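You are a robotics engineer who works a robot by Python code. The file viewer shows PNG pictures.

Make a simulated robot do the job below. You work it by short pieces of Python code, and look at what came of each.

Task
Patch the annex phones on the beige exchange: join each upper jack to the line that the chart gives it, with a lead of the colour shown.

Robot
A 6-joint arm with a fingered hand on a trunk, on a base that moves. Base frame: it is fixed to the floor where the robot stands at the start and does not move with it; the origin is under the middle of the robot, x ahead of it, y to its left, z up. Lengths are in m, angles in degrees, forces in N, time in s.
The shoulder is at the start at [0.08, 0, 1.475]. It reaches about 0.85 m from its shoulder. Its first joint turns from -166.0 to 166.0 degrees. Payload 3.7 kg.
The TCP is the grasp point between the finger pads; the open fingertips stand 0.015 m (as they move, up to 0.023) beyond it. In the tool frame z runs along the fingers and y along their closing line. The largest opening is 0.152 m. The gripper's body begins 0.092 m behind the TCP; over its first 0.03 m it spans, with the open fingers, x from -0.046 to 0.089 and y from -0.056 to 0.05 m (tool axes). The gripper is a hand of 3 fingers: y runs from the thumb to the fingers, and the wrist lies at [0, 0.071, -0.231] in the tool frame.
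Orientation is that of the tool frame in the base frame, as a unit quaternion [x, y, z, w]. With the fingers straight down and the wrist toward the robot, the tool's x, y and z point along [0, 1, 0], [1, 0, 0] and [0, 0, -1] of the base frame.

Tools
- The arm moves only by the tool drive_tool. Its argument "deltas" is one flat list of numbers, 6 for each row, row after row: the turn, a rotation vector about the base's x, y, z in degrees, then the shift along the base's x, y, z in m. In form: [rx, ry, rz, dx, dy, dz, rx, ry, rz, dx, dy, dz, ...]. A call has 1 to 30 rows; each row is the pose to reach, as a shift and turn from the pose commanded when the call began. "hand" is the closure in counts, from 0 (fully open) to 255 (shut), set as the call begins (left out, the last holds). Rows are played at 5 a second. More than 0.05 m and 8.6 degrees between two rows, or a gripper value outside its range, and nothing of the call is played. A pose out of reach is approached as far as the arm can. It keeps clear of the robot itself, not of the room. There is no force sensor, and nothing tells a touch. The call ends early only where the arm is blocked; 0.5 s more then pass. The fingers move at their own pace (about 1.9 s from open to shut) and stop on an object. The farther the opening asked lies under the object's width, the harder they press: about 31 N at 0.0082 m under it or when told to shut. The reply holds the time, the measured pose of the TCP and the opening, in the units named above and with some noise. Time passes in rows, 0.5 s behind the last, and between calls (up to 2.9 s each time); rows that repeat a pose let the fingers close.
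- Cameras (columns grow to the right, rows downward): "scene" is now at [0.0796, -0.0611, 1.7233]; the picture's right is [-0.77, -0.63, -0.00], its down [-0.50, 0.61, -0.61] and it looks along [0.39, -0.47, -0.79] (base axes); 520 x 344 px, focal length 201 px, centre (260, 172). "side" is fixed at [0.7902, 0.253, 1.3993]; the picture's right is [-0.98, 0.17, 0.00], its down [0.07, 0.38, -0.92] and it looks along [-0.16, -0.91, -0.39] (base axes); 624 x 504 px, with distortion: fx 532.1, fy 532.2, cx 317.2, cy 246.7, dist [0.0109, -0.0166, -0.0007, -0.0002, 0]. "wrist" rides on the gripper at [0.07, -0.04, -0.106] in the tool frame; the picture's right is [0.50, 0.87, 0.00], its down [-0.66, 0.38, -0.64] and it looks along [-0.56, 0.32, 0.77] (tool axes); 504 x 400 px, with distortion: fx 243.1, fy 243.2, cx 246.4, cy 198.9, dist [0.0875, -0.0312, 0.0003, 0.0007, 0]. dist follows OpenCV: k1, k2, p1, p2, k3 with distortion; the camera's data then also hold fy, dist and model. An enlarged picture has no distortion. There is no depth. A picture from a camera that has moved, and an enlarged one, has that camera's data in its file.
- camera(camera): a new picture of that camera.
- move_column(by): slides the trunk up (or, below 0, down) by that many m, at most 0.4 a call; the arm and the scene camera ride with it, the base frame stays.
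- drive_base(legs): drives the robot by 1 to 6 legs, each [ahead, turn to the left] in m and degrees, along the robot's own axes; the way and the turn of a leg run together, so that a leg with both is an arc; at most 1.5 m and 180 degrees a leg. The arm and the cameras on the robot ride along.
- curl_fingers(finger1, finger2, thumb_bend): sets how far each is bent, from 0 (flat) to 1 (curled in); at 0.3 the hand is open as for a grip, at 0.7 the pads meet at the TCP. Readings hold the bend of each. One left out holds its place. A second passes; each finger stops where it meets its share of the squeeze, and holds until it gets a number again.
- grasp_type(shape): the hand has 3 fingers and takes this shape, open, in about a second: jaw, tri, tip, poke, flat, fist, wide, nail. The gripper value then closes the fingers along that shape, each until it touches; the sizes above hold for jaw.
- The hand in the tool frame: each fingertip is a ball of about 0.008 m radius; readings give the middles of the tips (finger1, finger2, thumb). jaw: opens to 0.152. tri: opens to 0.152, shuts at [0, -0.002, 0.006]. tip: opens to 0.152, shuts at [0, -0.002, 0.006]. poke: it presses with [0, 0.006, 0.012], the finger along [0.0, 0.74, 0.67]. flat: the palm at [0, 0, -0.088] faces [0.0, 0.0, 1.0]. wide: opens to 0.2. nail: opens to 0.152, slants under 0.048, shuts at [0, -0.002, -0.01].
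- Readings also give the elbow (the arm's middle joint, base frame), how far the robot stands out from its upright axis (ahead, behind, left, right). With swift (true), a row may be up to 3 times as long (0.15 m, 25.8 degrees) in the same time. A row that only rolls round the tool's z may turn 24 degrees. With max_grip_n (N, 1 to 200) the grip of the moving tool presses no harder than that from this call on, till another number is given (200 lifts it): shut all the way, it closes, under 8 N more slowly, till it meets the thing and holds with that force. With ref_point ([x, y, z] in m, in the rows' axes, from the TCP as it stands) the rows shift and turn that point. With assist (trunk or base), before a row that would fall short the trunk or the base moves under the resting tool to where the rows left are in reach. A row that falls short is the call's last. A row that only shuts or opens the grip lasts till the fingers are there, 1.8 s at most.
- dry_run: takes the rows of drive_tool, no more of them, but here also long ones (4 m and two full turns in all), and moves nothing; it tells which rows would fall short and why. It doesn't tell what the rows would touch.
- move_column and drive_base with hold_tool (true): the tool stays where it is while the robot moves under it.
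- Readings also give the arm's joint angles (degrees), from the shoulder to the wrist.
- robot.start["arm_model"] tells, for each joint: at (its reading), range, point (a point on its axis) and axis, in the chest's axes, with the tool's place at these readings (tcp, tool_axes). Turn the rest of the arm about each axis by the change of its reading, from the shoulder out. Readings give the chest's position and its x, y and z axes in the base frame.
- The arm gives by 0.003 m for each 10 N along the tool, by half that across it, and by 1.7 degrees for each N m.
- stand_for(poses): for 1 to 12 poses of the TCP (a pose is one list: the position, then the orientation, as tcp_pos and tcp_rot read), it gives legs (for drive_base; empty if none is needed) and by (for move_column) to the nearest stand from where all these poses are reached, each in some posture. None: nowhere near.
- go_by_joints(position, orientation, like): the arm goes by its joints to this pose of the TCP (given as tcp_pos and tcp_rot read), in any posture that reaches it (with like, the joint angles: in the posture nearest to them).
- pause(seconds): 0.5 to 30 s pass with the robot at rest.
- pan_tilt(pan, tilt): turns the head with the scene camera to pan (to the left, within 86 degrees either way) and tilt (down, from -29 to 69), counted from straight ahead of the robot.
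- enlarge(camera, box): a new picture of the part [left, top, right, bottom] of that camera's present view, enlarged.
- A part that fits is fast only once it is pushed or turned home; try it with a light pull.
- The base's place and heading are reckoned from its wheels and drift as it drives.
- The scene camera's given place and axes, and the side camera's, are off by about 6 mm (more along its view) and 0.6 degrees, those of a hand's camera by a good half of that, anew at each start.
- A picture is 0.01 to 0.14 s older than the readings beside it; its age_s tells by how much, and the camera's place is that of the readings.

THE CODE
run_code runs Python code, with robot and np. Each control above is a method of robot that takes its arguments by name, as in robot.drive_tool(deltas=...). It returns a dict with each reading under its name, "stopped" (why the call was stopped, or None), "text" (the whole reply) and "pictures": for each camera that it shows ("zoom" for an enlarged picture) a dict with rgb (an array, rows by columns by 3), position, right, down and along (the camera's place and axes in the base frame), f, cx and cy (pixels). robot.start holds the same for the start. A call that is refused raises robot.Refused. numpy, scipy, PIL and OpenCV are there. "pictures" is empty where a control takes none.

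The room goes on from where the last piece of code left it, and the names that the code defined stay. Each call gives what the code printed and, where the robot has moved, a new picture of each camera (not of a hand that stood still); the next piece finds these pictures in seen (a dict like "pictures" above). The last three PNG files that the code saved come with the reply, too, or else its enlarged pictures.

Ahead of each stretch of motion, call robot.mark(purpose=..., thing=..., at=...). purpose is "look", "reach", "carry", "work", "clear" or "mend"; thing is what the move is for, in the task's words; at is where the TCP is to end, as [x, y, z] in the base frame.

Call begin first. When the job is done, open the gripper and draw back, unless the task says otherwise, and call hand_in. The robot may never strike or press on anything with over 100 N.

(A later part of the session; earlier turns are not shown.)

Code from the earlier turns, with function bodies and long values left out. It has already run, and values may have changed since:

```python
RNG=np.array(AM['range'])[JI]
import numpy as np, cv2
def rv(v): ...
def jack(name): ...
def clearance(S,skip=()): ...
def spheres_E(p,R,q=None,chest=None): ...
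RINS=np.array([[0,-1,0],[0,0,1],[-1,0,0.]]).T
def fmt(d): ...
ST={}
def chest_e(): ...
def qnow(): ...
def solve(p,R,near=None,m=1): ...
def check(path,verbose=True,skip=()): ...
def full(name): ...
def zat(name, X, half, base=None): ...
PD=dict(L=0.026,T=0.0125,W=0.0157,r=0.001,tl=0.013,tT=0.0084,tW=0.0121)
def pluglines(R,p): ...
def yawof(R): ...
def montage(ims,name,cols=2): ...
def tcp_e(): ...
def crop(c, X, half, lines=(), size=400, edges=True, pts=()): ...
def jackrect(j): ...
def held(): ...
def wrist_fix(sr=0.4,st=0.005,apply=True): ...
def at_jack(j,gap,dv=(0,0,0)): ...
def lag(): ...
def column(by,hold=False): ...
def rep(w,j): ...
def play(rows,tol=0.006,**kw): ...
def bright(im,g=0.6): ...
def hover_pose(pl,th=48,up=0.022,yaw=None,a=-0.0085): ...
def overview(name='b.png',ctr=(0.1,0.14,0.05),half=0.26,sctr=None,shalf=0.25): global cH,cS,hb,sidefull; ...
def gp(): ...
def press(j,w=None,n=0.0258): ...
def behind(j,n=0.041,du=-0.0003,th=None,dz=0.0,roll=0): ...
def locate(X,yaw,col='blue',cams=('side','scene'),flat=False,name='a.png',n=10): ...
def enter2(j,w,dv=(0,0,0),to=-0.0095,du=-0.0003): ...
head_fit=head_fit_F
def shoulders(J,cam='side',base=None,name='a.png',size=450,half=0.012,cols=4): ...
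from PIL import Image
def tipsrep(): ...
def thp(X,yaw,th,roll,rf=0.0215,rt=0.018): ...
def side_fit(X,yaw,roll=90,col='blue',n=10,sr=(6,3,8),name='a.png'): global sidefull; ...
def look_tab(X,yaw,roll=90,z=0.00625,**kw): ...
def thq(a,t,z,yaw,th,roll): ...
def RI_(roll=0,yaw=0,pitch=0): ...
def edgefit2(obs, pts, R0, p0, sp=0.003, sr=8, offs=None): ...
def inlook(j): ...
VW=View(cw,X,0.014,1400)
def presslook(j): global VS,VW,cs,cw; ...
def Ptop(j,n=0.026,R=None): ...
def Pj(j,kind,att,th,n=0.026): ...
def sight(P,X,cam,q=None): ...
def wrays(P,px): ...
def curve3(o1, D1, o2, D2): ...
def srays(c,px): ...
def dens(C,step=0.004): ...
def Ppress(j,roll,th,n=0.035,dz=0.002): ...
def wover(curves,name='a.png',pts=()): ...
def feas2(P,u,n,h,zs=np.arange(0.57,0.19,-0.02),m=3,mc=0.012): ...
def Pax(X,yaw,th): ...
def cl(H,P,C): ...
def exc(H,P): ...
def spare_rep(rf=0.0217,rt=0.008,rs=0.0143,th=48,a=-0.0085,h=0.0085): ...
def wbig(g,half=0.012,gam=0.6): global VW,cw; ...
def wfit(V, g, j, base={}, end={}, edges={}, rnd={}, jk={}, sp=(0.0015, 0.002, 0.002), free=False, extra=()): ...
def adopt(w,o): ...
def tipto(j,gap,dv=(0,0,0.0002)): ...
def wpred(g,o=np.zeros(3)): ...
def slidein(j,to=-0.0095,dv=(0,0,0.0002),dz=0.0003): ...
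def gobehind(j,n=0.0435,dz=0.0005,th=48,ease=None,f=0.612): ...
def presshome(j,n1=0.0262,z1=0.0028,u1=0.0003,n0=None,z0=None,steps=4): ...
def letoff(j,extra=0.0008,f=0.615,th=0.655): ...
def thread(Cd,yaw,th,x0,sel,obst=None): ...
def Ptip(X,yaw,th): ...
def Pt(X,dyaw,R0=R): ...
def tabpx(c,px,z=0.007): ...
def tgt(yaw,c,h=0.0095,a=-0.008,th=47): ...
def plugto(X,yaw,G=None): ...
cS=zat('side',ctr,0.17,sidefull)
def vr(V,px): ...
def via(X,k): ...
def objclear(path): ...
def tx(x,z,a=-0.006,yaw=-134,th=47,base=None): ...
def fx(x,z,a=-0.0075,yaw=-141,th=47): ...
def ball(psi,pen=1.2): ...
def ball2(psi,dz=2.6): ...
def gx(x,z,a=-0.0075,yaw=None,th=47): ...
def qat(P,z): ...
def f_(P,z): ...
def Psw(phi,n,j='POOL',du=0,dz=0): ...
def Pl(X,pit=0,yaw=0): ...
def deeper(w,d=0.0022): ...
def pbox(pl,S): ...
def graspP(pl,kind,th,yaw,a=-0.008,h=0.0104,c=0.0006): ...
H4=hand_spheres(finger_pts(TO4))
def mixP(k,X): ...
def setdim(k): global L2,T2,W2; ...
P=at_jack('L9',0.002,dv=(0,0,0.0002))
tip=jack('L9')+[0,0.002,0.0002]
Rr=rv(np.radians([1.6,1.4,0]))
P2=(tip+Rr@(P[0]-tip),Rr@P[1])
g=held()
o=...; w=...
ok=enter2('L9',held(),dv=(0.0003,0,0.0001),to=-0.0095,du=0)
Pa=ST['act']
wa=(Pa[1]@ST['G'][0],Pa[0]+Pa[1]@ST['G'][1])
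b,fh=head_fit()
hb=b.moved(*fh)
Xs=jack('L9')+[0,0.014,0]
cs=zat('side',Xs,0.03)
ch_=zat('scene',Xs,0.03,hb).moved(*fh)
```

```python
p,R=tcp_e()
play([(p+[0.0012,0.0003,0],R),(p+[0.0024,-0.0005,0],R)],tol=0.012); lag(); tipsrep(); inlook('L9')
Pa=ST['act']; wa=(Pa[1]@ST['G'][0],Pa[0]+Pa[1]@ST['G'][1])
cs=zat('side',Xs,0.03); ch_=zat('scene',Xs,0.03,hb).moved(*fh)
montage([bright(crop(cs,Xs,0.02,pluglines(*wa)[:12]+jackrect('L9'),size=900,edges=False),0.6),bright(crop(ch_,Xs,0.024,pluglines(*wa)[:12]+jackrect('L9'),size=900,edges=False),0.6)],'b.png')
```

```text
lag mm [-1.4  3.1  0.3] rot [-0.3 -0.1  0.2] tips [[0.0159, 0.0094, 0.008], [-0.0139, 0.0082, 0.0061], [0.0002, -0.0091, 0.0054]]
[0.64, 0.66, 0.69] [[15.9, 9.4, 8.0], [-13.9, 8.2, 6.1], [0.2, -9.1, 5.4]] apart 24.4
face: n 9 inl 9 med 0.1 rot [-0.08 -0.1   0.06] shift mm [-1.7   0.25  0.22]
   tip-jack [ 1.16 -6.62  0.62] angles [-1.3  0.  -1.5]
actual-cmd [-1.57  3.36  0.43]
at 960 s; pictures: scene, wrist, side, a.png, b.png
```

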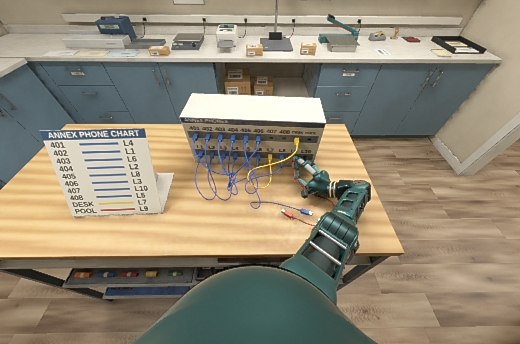

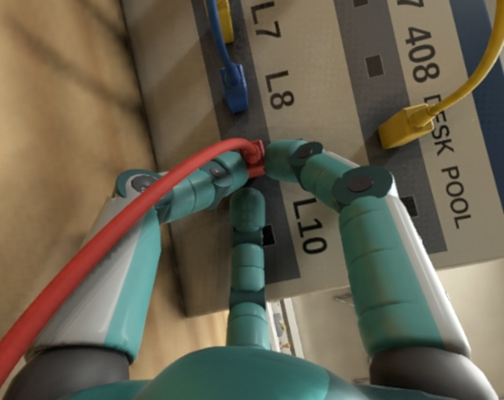

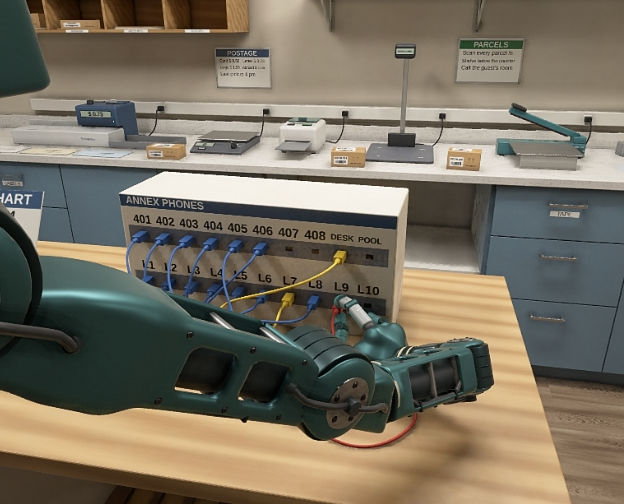

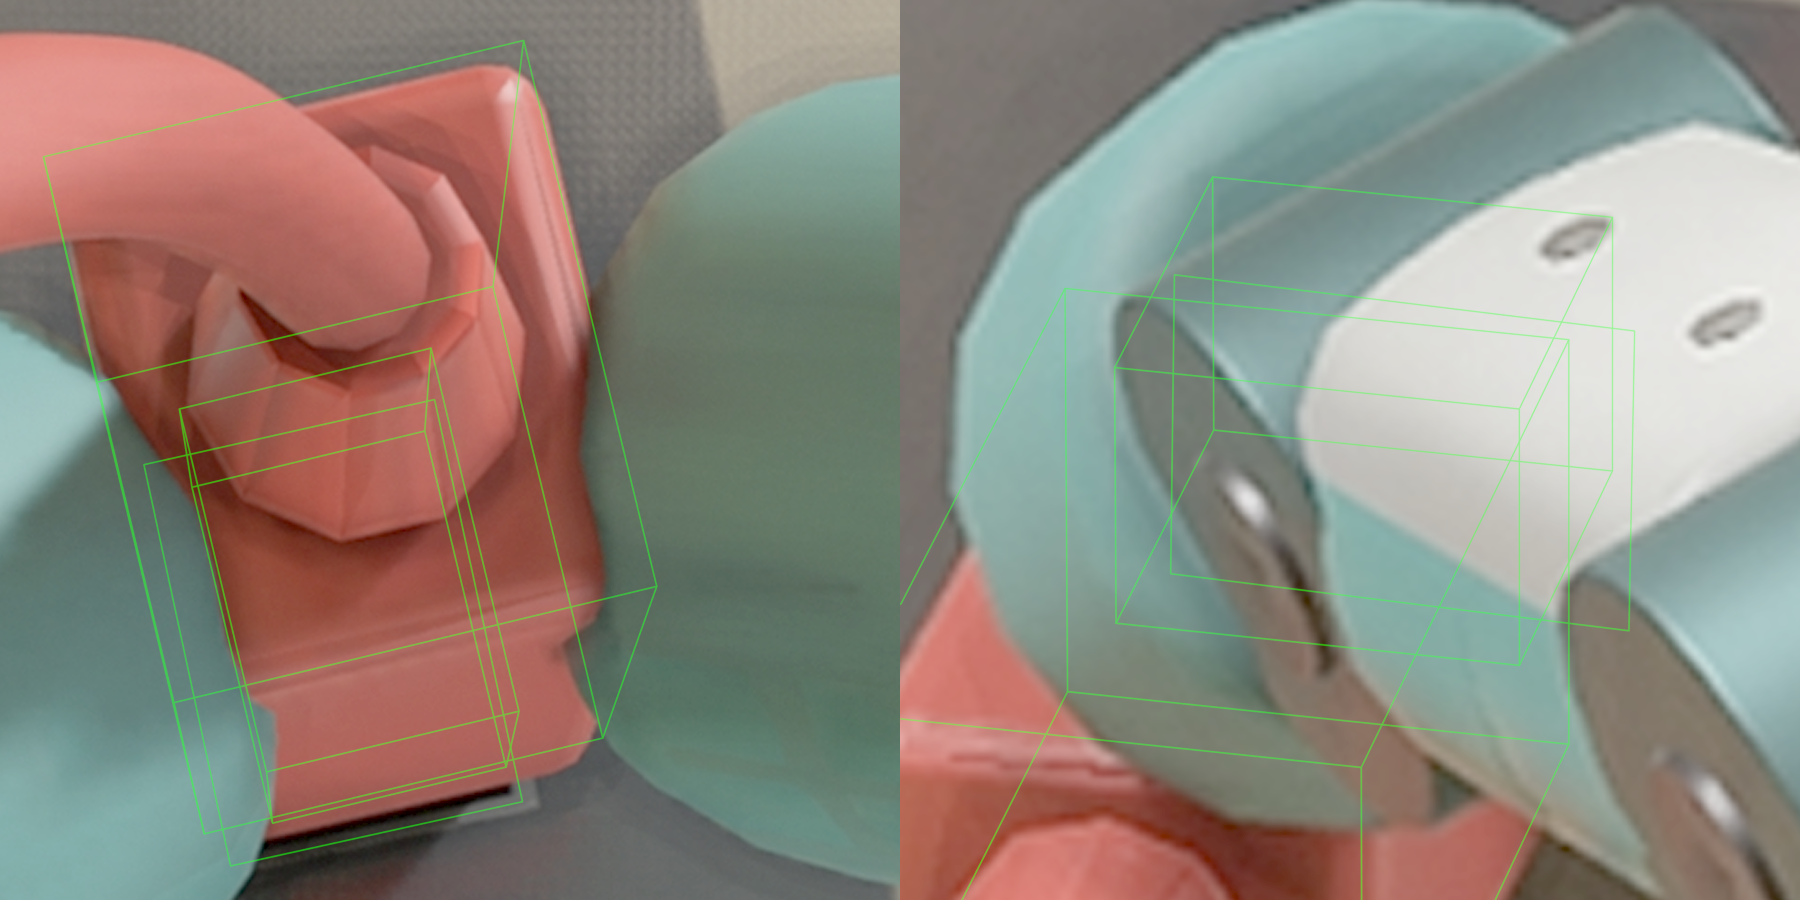

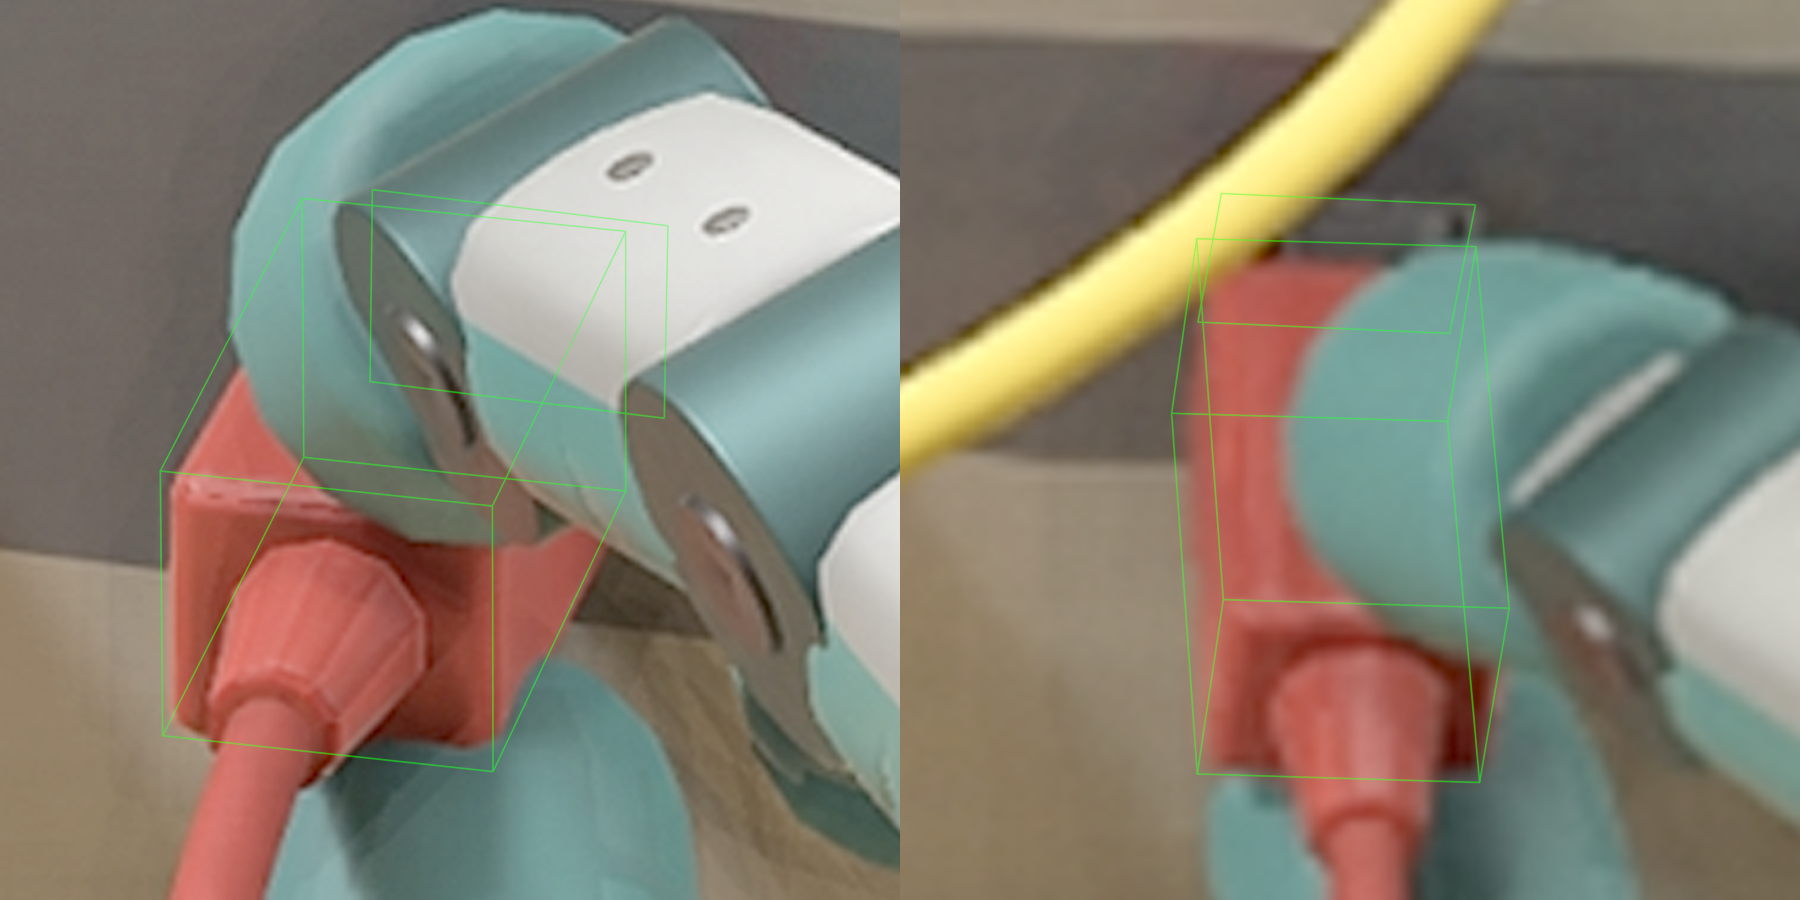

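```python
p,R=tcp_e(); play([(p+[-0.0019,0.0025,0],R)],tol=0.012); lag(); wrist_fix(sr=0.25,st=0.003); rep(held(),'L9')
behind('L9',n=0.042)
wrist_fix(sr=0.25,st=0.003); p,R=tcp_e(); print('gp',((p+R@gp()-jack('L9'))*1e3).round(1))
X=jack('L9')+[0,0.026,0]; cw=zat('wrist',X,0.018); cs=zat('side',X,0.03); ch_=zat('scene',X,0.03,hb).moved(*fh)
Lp=pluglines(RINS,jack('L9')+[0,PD['L']/2+0.0067,0])[:12]
montage([bright(crop(cw,X,0.016,Lp,size=600,edges=False),0.6),bright(crop(cs,X,0.024,Lp,size=600,edges=False),0.6),bright(crop(ch_,X,0.028,Lp,size=600,edges=False),0.6)],'a.png',cols=3)
```

```text
lag mm [-0.1  0.9  0.2] rot [-0.3 -0.1  0.2] tips [[0.0159, 0.0094, 0.008], [-0.0139, 0.0082, 0.0061], [0.0002, -0.0091, 0.0054]]
face: n 9 inl 9 med 0.13 rot [-0.1  -0.06  0.06] shift mm [-0.24  0.95  0.03]
   tip-jack [ 0.74 -6.52  0.46] angles [-1.3  0.  -1.5]
back mm [ 5.9 11.5  1.4] turn [0. 0. 0.]
lag mm [-0.3 -1.1  1.1] rot [-0.2  0.2 -0.1] tips [[0.0223, 0.0122, 0.0063], [-0.0139, 0.0082, 0.0061], [0.0, -0.0138, 0.0064]]
face: n 10 inl 10 med 0.22 rot [ 0.03  0.05 -0.08] shift mm [ 0.43 -1.17  0.52]
gp [-0.1 40.8  0.4]
at 963 s; pictures: scene, wrist, side, a.png
```

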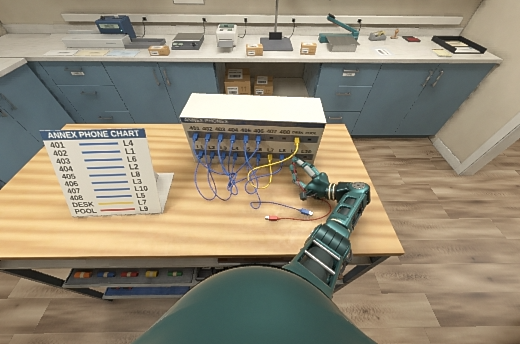

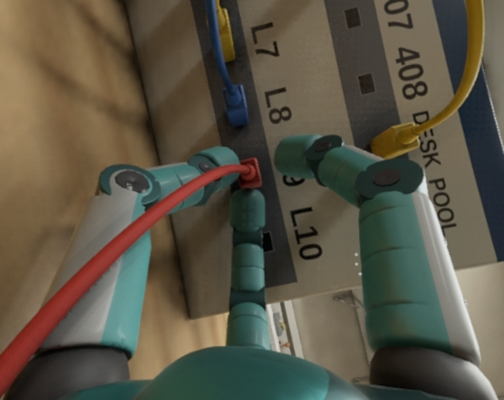

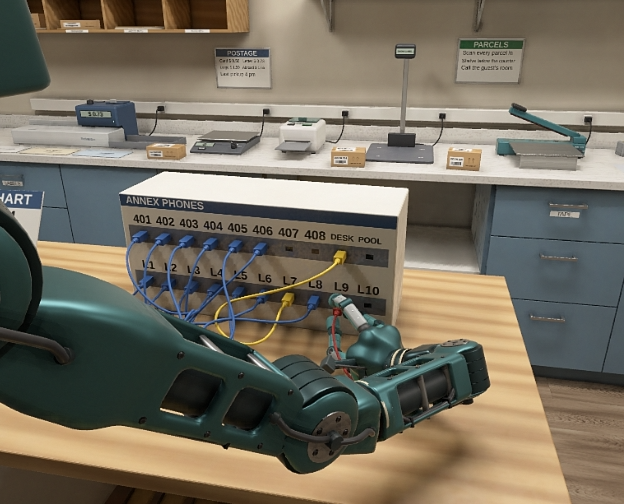

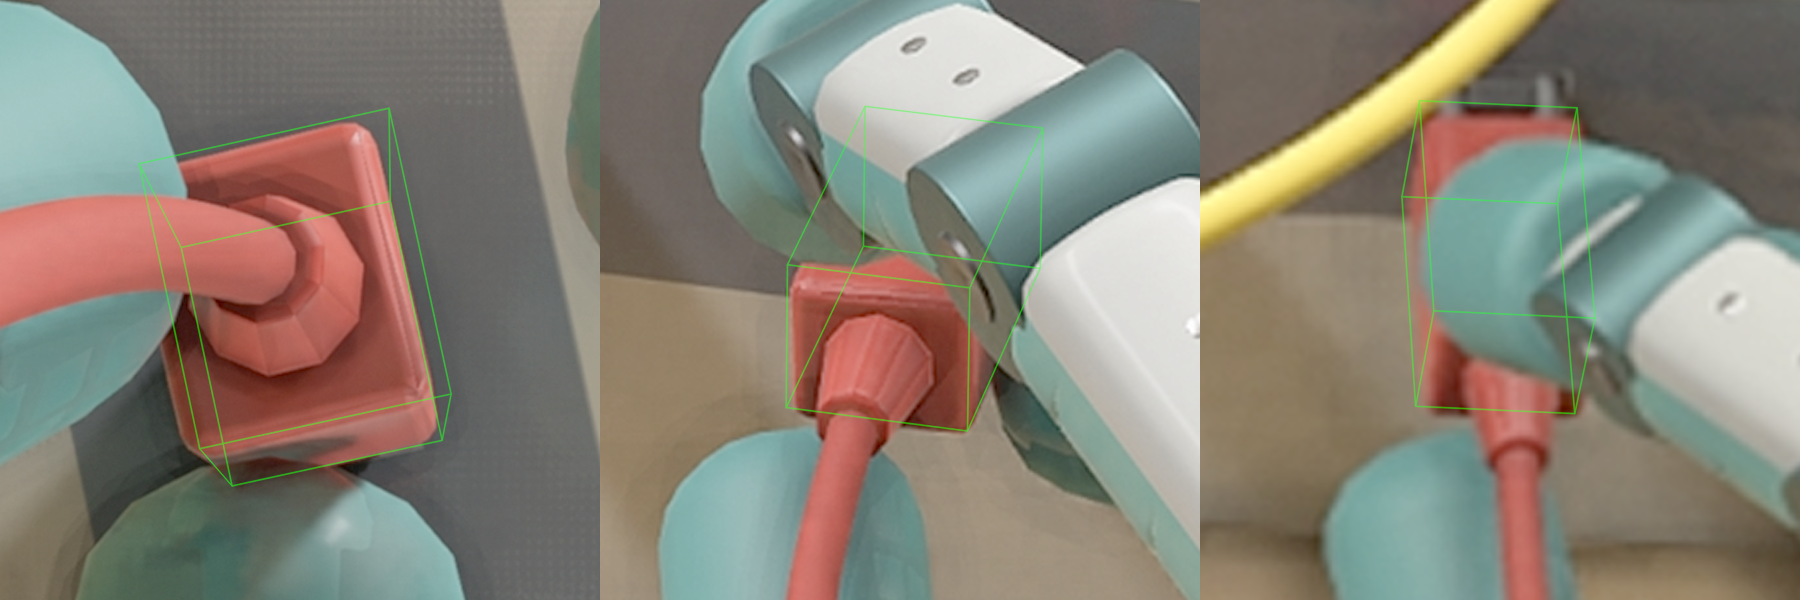

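```python
p,R=tcp_e(); play([(p+[0,0.0012,-0.0002],R)])
press('L9'); tipsrep(); presslook('L9')
ch_=zat('scene',jack('L9')+[0,0.012,0],0.03,hb).moved(*fh)
Image.fromarray(bright(crop(ch_,jack('L9')+[0,0.012,0],0.024,pluglines(RINS,jack('L9')+[0,PD['L']/2,0])[:12],size=800,edges=False),0.6)).save('b.png')
```

```text
lag mm [0.6 0.6 0.4] rot [-0.2 -0.  -0.2] tips [[0.0082, 0.0056, 0.0054], [-0.0139, 0.0082, 0.0061], [0.0007, -0.0115, 0.008]]
ok qmin [  39.   44.   30.   63. -102.  -62.] qmax [ 40.  48.  39.  64. -99. -58.] end [ 39.  48.  31.  63. -99. -61.] jump 3.3 {'table': 8, 'exch': 4, 'chart': 465, 'plugs': 27}
lag mm [ 0.5 12.6 -0.5] rot [-0.2 -0.1  0.6] tips [[0.0082, 0.0056, 0.0054], [-0.0139, 0.0082, 0.0061], [-0.0004, -0.0124, 0.0069]]
[0.7, 0.66, 0.69] [[8.2, 5.6, 5.4], [-13.9, 8.2, 6.1], [-0.4, -12.4, 6.9]] apart 20.0
face: n 10 inl 10 med 0.19 rot [ 0.07 -0.13  0.09] shift mm [-1.24  0.    0.71]
gp-jack [-1.9 38.5  0.8] cmd [-1.4 25.8  0.7]
at 966 s; pictures: scene, wrist, side, a.png, b.png
```

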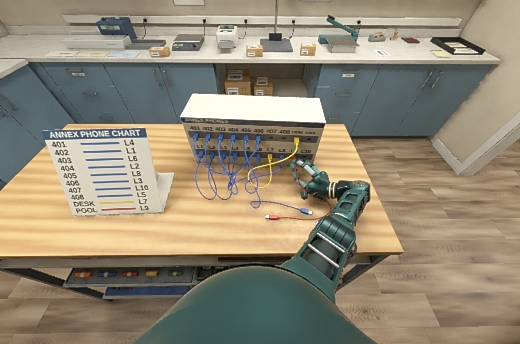

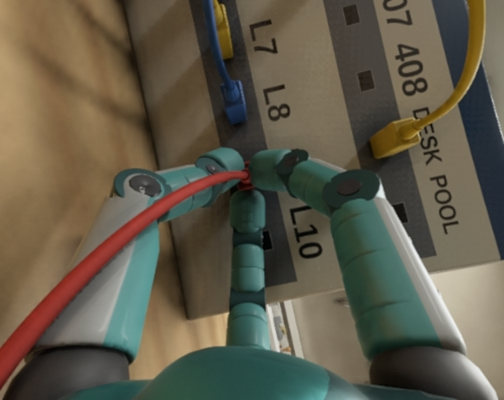

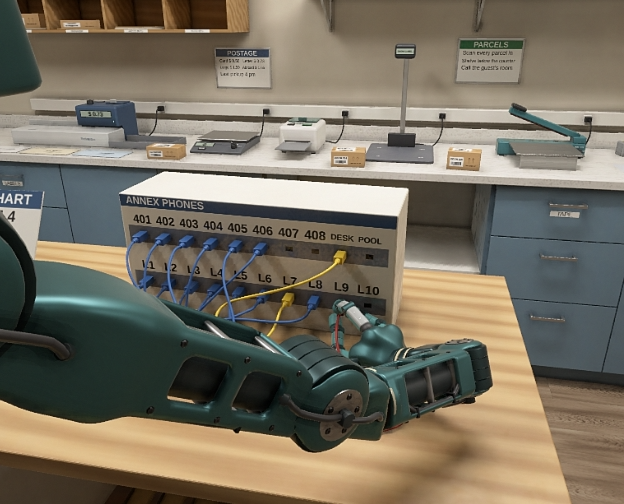

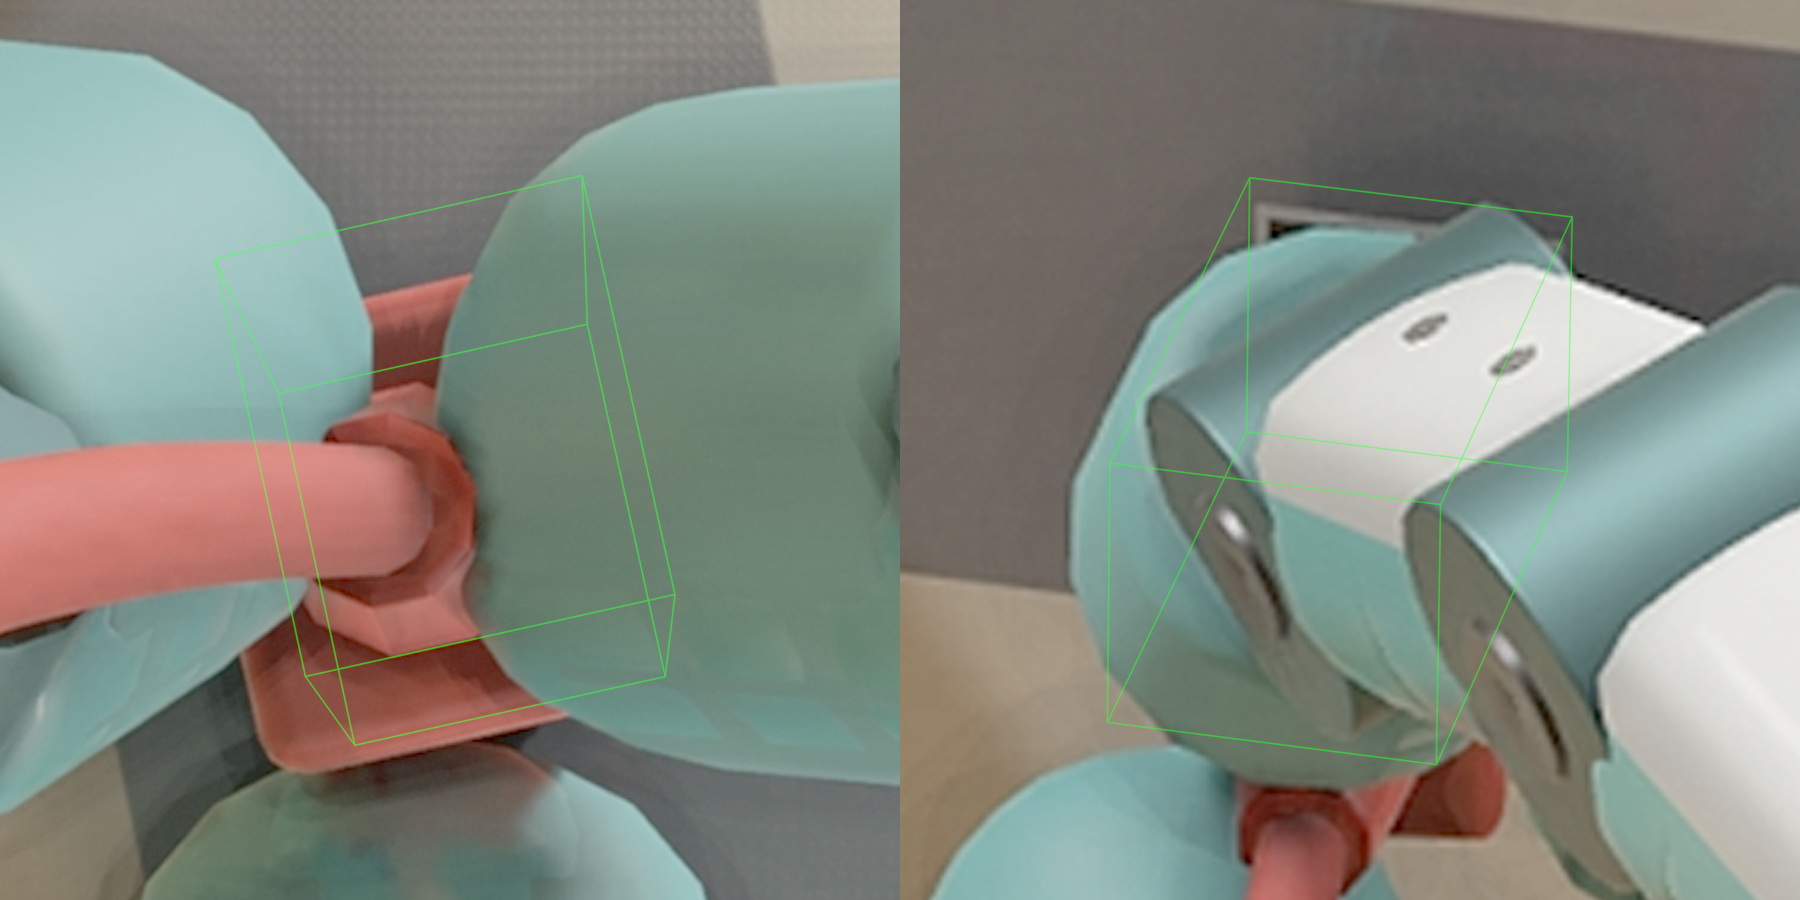

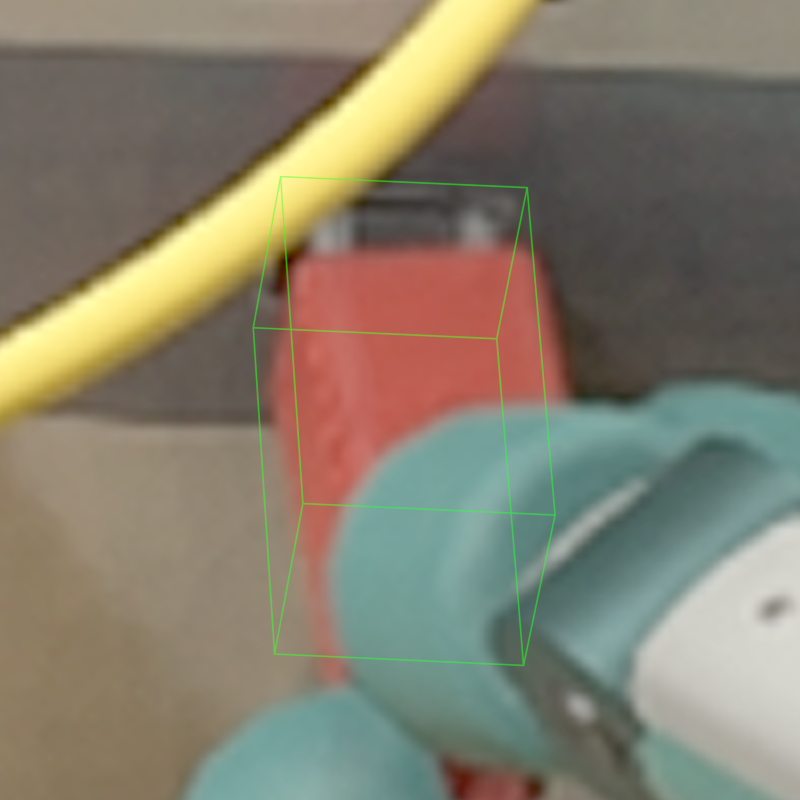

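```python
p,R=tcp_e()
rows=[(p+[0.0018,0.0025,0.0004],R),(p+[0.0036,0.002,0.0008],R),(p+[0.0042,0.0005,0.0008],R)]
play(rows,tol=0.014); lag(); tipsrep(); presslook('L9')
ch_=zat('scene',jack('L9')+[0,0.012,0],0.03,hb).moved(*fh)
Image.fromarray(bright(crop(ch_,jack('L9')+[0,0.012,0],0.024,pluglines(RINS,jack('L9')+[0,PD['L']/2,0])[:12],size=800,edges=False),0.6)).save('b.png')
```

```text
lag mm [-0.4  6.2  0.3] rot [-0.4 -0.   0.4] tips [[0.0082, 0.0056, 0.0054], [-0.0158, 0.0095, 0.0044], [0.0, -0.011, 0.0058]]
[0.7, 0.65, 0.68] [[8.2, 5.6, 5.4], [-15.8, 9.5, 4.4], [0.0, -11.0, 5.8]] apart 18.5
face: n 9 inl 9 med 0.28 rot [ 0.16 -0.06 -0.05] shift mm [-0.34  0.87  1.06]
gp-jack [ 1.9 33.4  2.5] cmd [ 2.8 26.3  1.5]
at 967 s; pictures: scene, wrist, side, a.png, b.png
```

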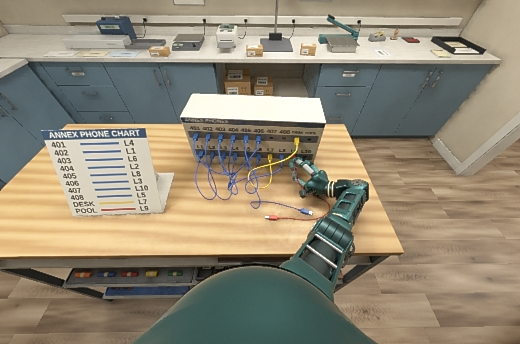

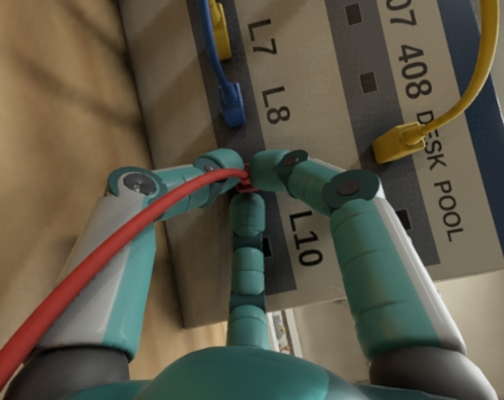

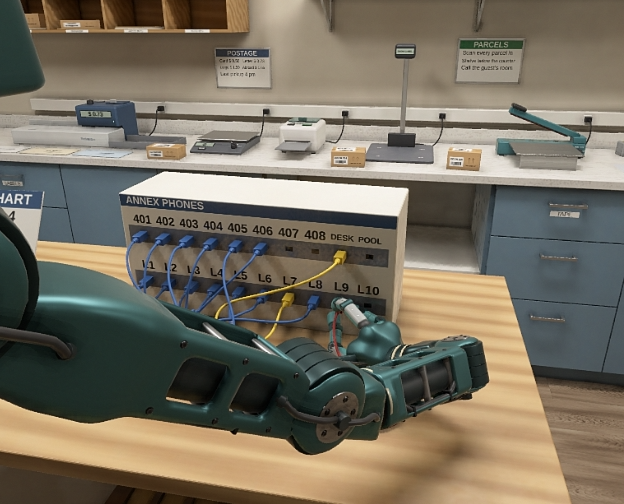

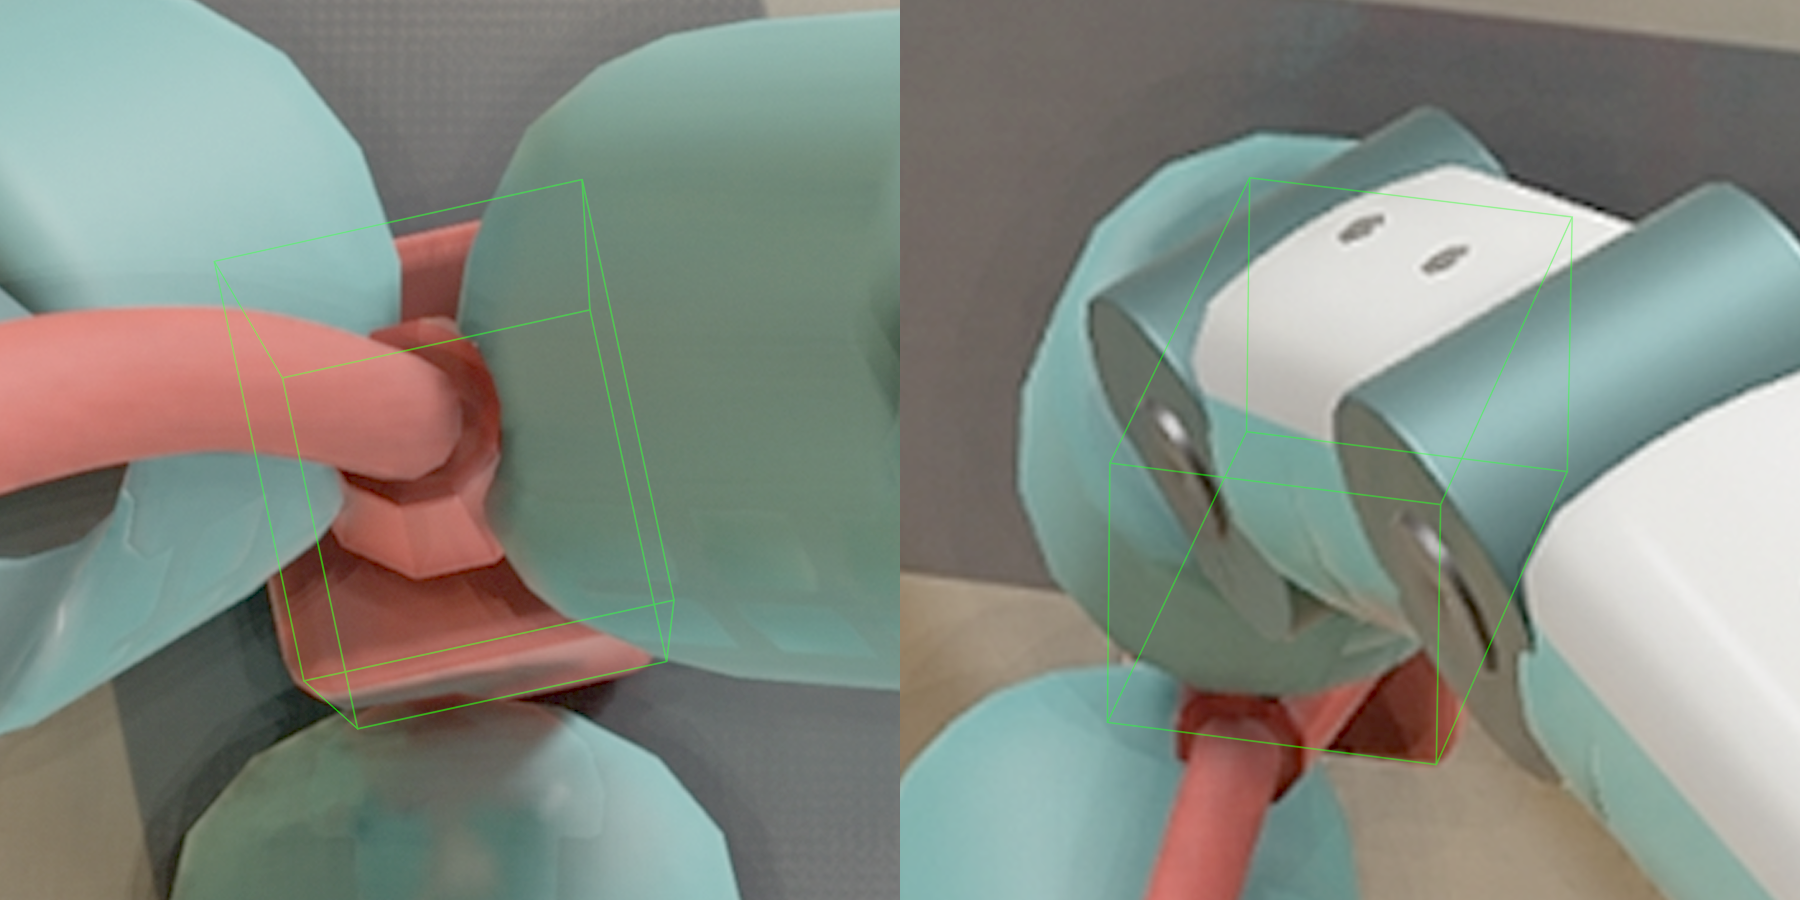

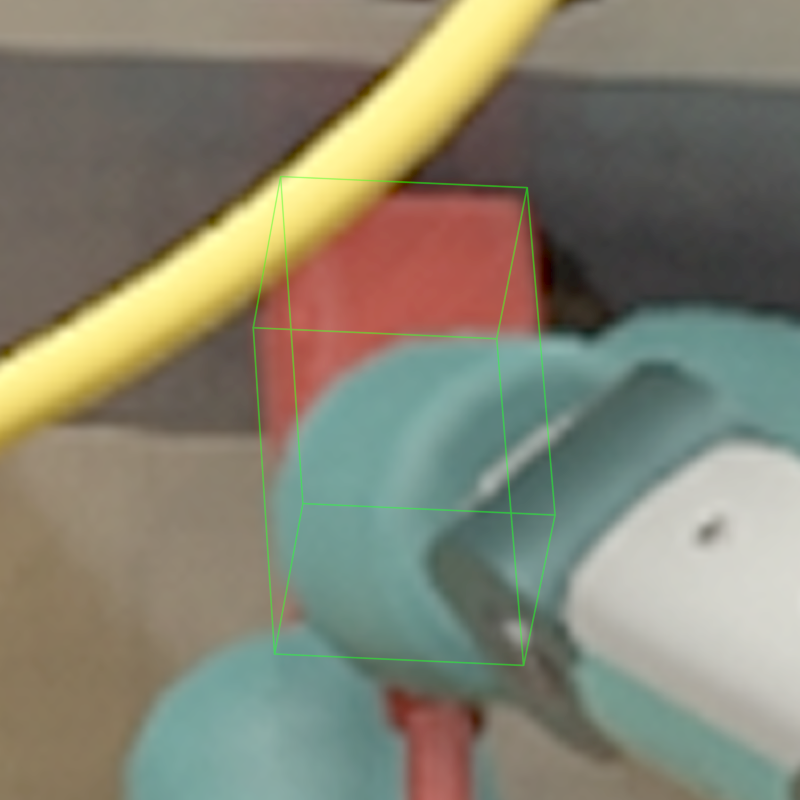

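```python
ST['act']=(ST['act'][0]+[-0.003,0,-0.001],ST['act'][1])
letoff('L9',extra=0.0003,f=0.60,th=0.66); tipsrep()
p,R=tcp_e(); ex=[(p+d,R) for d in np.array([(-0.008,0.003,0.001),(-0.03,0.008,0.003),(-0.06,0.010,0.007)])]; check(ex)
overview(name='a.png',ctr=(0.05,0.18,0.02),half=0.2,shalf=0.22)
sidefull=full('side')
```

```text
lag mm [-0.6  1.5  0.4] rot [-0.2 -0.  -0.1] tips [[0.0081, 0.0054, 0.0067], [-0.0147, 0.009, 0.0085], [-0.0006, -0.0113, 0.0082]]
[0.6, 0.64, 0.66] [[23.8, 14.1, 4.5], [-14.9, 9.3, 9.2], [-0.1, -18.8, 7.5]] apart 40.8
out of reach [0.0206 0.0452 0.068 ]
LIMIT qmin [  41.   45.   27.   62. -101.  -65.] qmax [  43.   50.   36.   63. -101.  -59.] end [  43.   50.   27.   62. -101.  -65.] jump 9.3 {'table': 9, 'exch': 12, 'chart': 467, 'plugs': 0}
face: n 56 inl 56 med 0.2 rot [-0.05 -0.07  0.14] shift mm [-1.89  5.62  2.11]
at 969 s; pictures: scene, wrist, side, a.png
```

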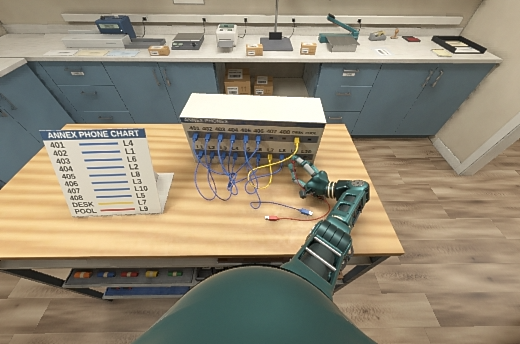

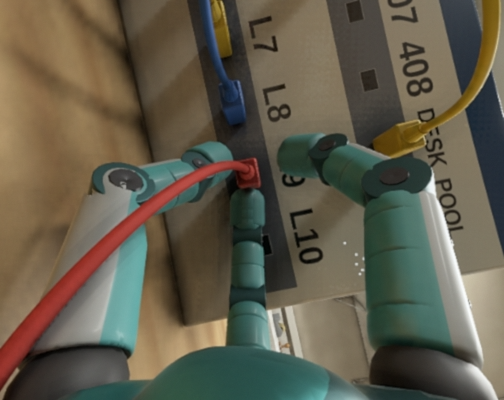

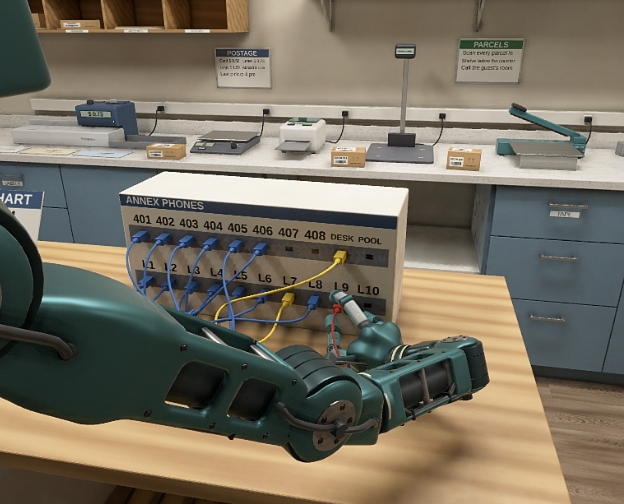

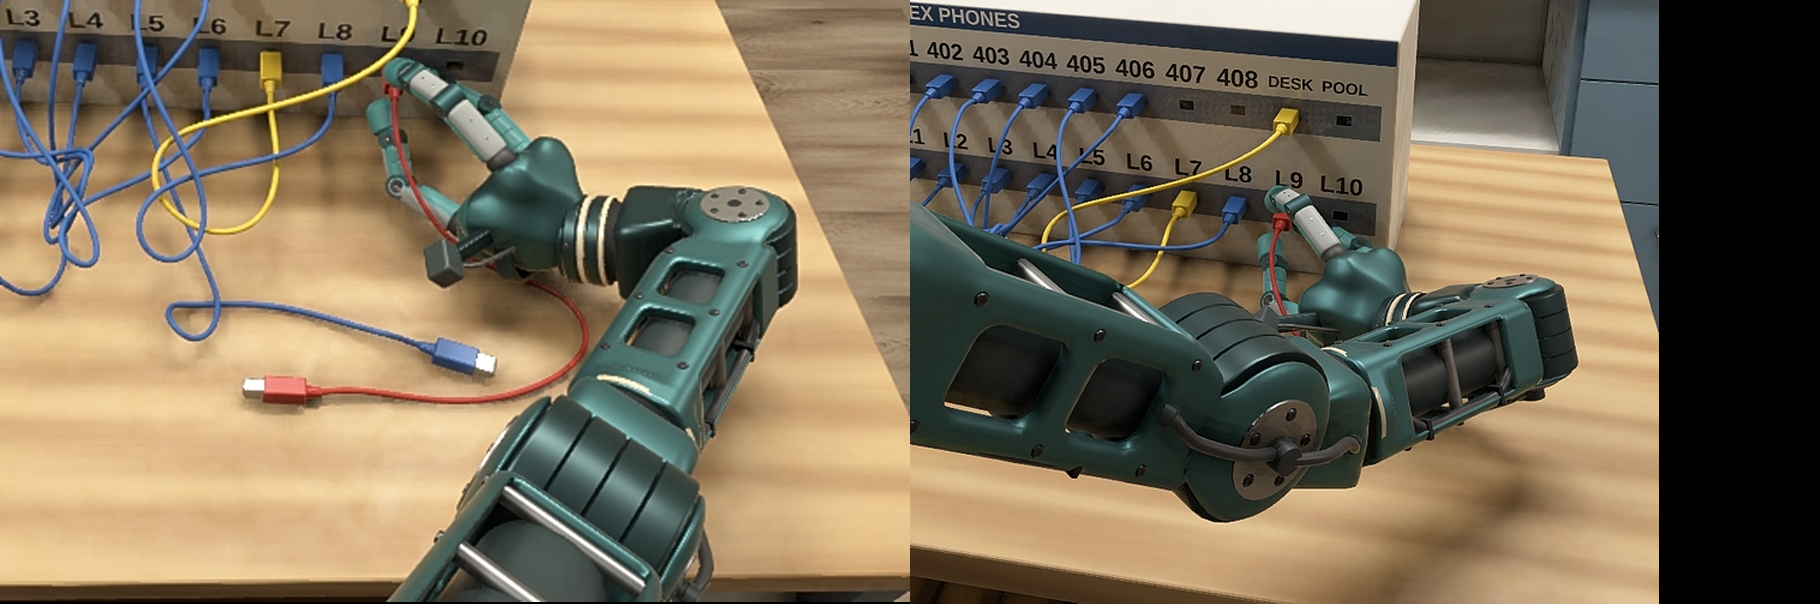

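```python
p,R=tcp_e(); c0=p+R@gp()
def ex_(d,roll): 
    Rr=rv([0,np.radians(roll),0])@R; return (c0+np.array(d)-Rr@gp(),Rr)
ex=[ex_((-0.008,0.001,0.001),0),ex_((-0.022,0.006,0.003),1),ex_((-0.036,0.013,0.008),5),ex_((-0.042,0.025,0.022),12),ex_((-0.044,0.04,0.04),19)]
ok,b=check(ex,skip=('L9',)); print([fmt(clearance(spheres_E(*k))) for k in ex])
up=[(ex[-1][0]+[0,0,z],ex[-1][1]) for z in np.arange(0,0.2,0.02)]; print([round(1e3*min(clearance(spheres_E(*k)).values())) for k in up])
assert ok
play(ex); column(0.572-chest_e()[1][2]); print(chest_e()[1],qnow(),tcp_e()[0])
overview(name='a.png',ctr=(0.08,0.16,0.02),half=0.22,shalf=0.22)
setdim(1.0)
```

```text
ok qmin [  41.   39.   34.   52. -114.  -61.] qmax [  45.   47.   70.   63. -101.  -48.] end [  45.   39.   70.   52. -114.  -48.] jump 15.9 {'table': 9, 'exch': 10, 'chart': 468, 'plugs': 30}
[{'table': 9, 'exch': 10, 'chart': 468, 'plugs': -1}, {'table': 11, 'exch': 15, 'chart': 482, 'plugs': 3}, {'table': 17, 'exch': 22, 'chart': 497, 'plugs': 17}, {'table': 32, 'exch': 34, 'chart': 505, 'plugs': 31}, {'table': 53, 'exch': 49, 'chart': 500, 'plugs': 47}]
[47, 44, 44, 45, 45, 49, 49, 51, 60, 73]
[0.1933 0.6738 0.5688] [  44.7   39.2   70.6   52.6 -114.4  -48.1] [0.036  0.0752 0.2942]
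face: n 70 inl 70 med 0.2 rot [-0.07 -0.07  0.14] shift mm [-1.9   5.88  1.16]
at 974 s; pictures: scene, wrist, side, a.png
```

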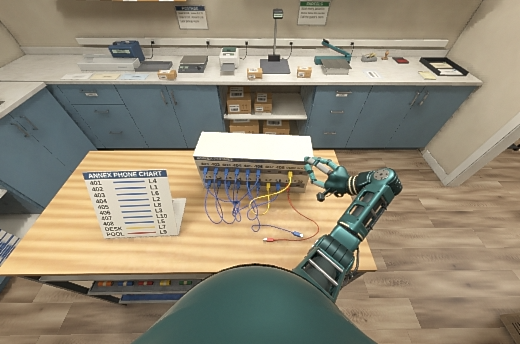

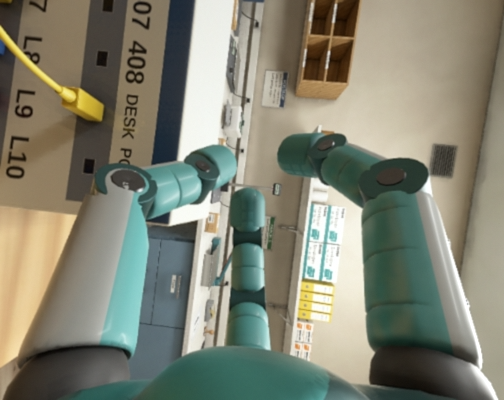

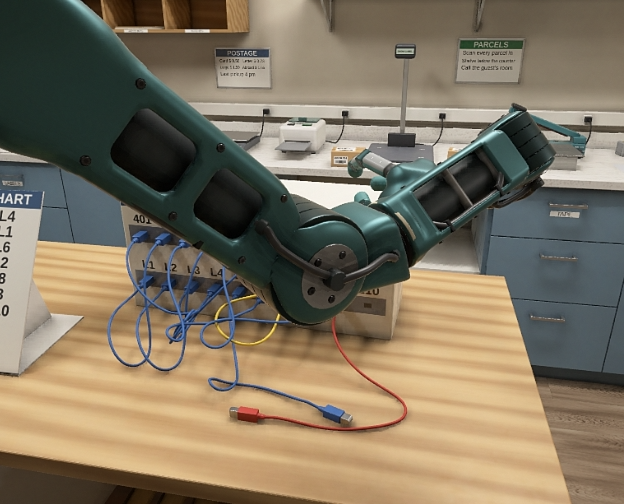

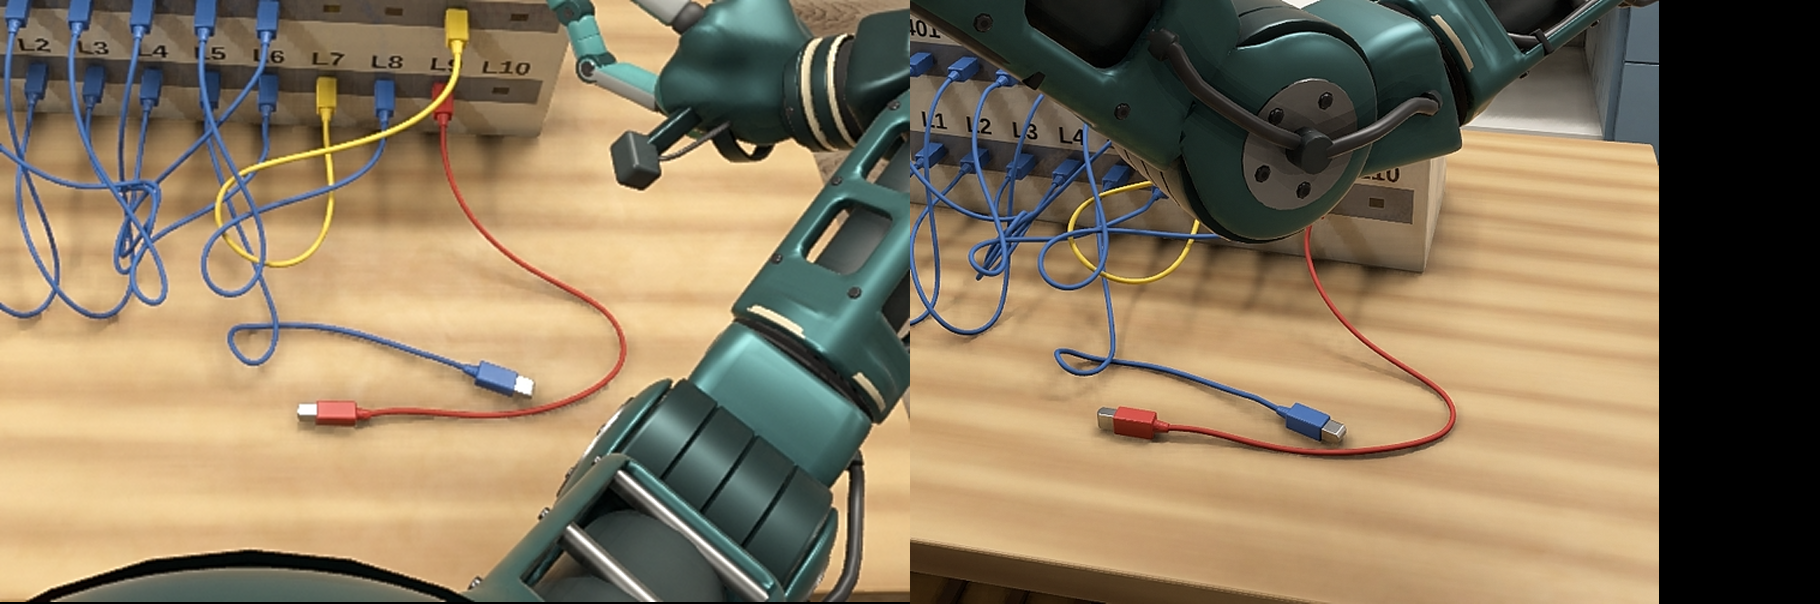

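```python
XE=tabpx(cS,(np.array([1308,421])-[910,0])/1.2,0.00625); XR=tabpx(cS,(np.array([1136,422])-[910,0])/1.2,0.007); print(XE,XR)
plE=locate(XE,165,'blue',flat=True,name='a.png')
setdim(1.035); plR1=locate(XR,2,'red',flat=False,name='b.png'); setdim(1.0)
for th in(42,45,48):
    for dy in(-12,-6,0):
        y=yawof(plE[0])+dy; Pg=graspP(plE,'B4',th,y); Ph=hover_pose(plE,th=th,up=0.03,yaw=y); S=np.c_[H4[:,:3]@Pg[1].T+Pg[0],H4[:,3]]
        print(th,dy,pbox(plR1,S),solve(*Pg,m=-5),solve(*Ph,m=-5))
print(RNG)
shoulders(['L9','L8','L7','L5','405','DESK','406'],cam='scene',base=hb,name='c.png')
```

```text
[0.0499 0.2136 0.0062] [0.1627 0.2451 0.007 ]
score 144.2 med 0.67 [0.0496 0.2154 0.0072] yaw 164.0 tilt [87.9  0.7 -0.7] off [[0.0, -0.0, -0.2], [-1.6, 1.3, -1.5]]
score 153.4 med 0.56 [0.1628 0.2464 0.0072] yaw 2.7 tilt [-0.  -0.6 -0. ] off [[0.0, -0.0, 0.1], [-0.7, 0.4, -1.6]]
42 -12 (np.float64(17.4), 32) [   9.5581   31.9516   49.8675   -1.682  -109.507    74.0233] [   8.6776   31.0439   57.2482   -1.3089 -116.0007   74.7907]
42 -6 (np.float64(15.9), 32) [   8.5011   29.2964   54.643    -4.1634 -111.3737   68.6801] [   7.7584   28.5942   61.5736   -3.9899 -117.6391   69.0063]
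42 0 (np.float64(16.0), 32) [   7.5375   26.6914   59.1801   -6.7153 -112.8208   63.0923] [   6.9419   26.1594   65.753    -6.761  -118.8898   62.9618]
45 -12 (np.float64(15.6), 32) [   8.3015   33.728    45.0913   -3.6054 -107.7247   75.9116] [   7.4354   32.4165   53.3197   -3.3185 -114.6807   76.3824]
45 -6 (np.float64(13.9), 32) [   7.1746   30.5821   50.8757   -6.1512 -109.9445   70.6201] [   6.4432   29.6008   58.3688   -6.0706 -116.4969   70.6538]
45 0 (np.float64(13.9), 32) [   6.1449   27.5918   56.1693   -8.7599 -111.5879   65.0734] [   5.5579   26.8521   63.1411   -8.9021 -117.8361   64.6579]
48 -12 (np.float64(14.0), 32) [   7.1074   35.9949   39.12     -5.4306 -105.3647   77.9728] [   6.2557   34.0446   48.7295   -5.2248 -113.0682   78.1012]
48 -6 (np.float64(12.0), 32) [   5.9098   32.1535   46.3878   -8.0509 -108.2176   72.7022] [   5.1899   30.7837   54.6885   -8.0564 -115.18     72.4171]
48 0 (np.float64(11.9), 32) [   4.8122   28.6883   52.6484  -10.7278 -110.1872   67.1764] [   4.2341   27.6796   60.1532  -10.9584 -116.6757   66.4608]
[[-164.  164.]
 [ -66.  124.]
 [   2.  147.]
 [-164.  164.]
 [-115.   55.]
 [-172.  172.]]
at 974 s; pictures: a.png, b.png, c.png
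```

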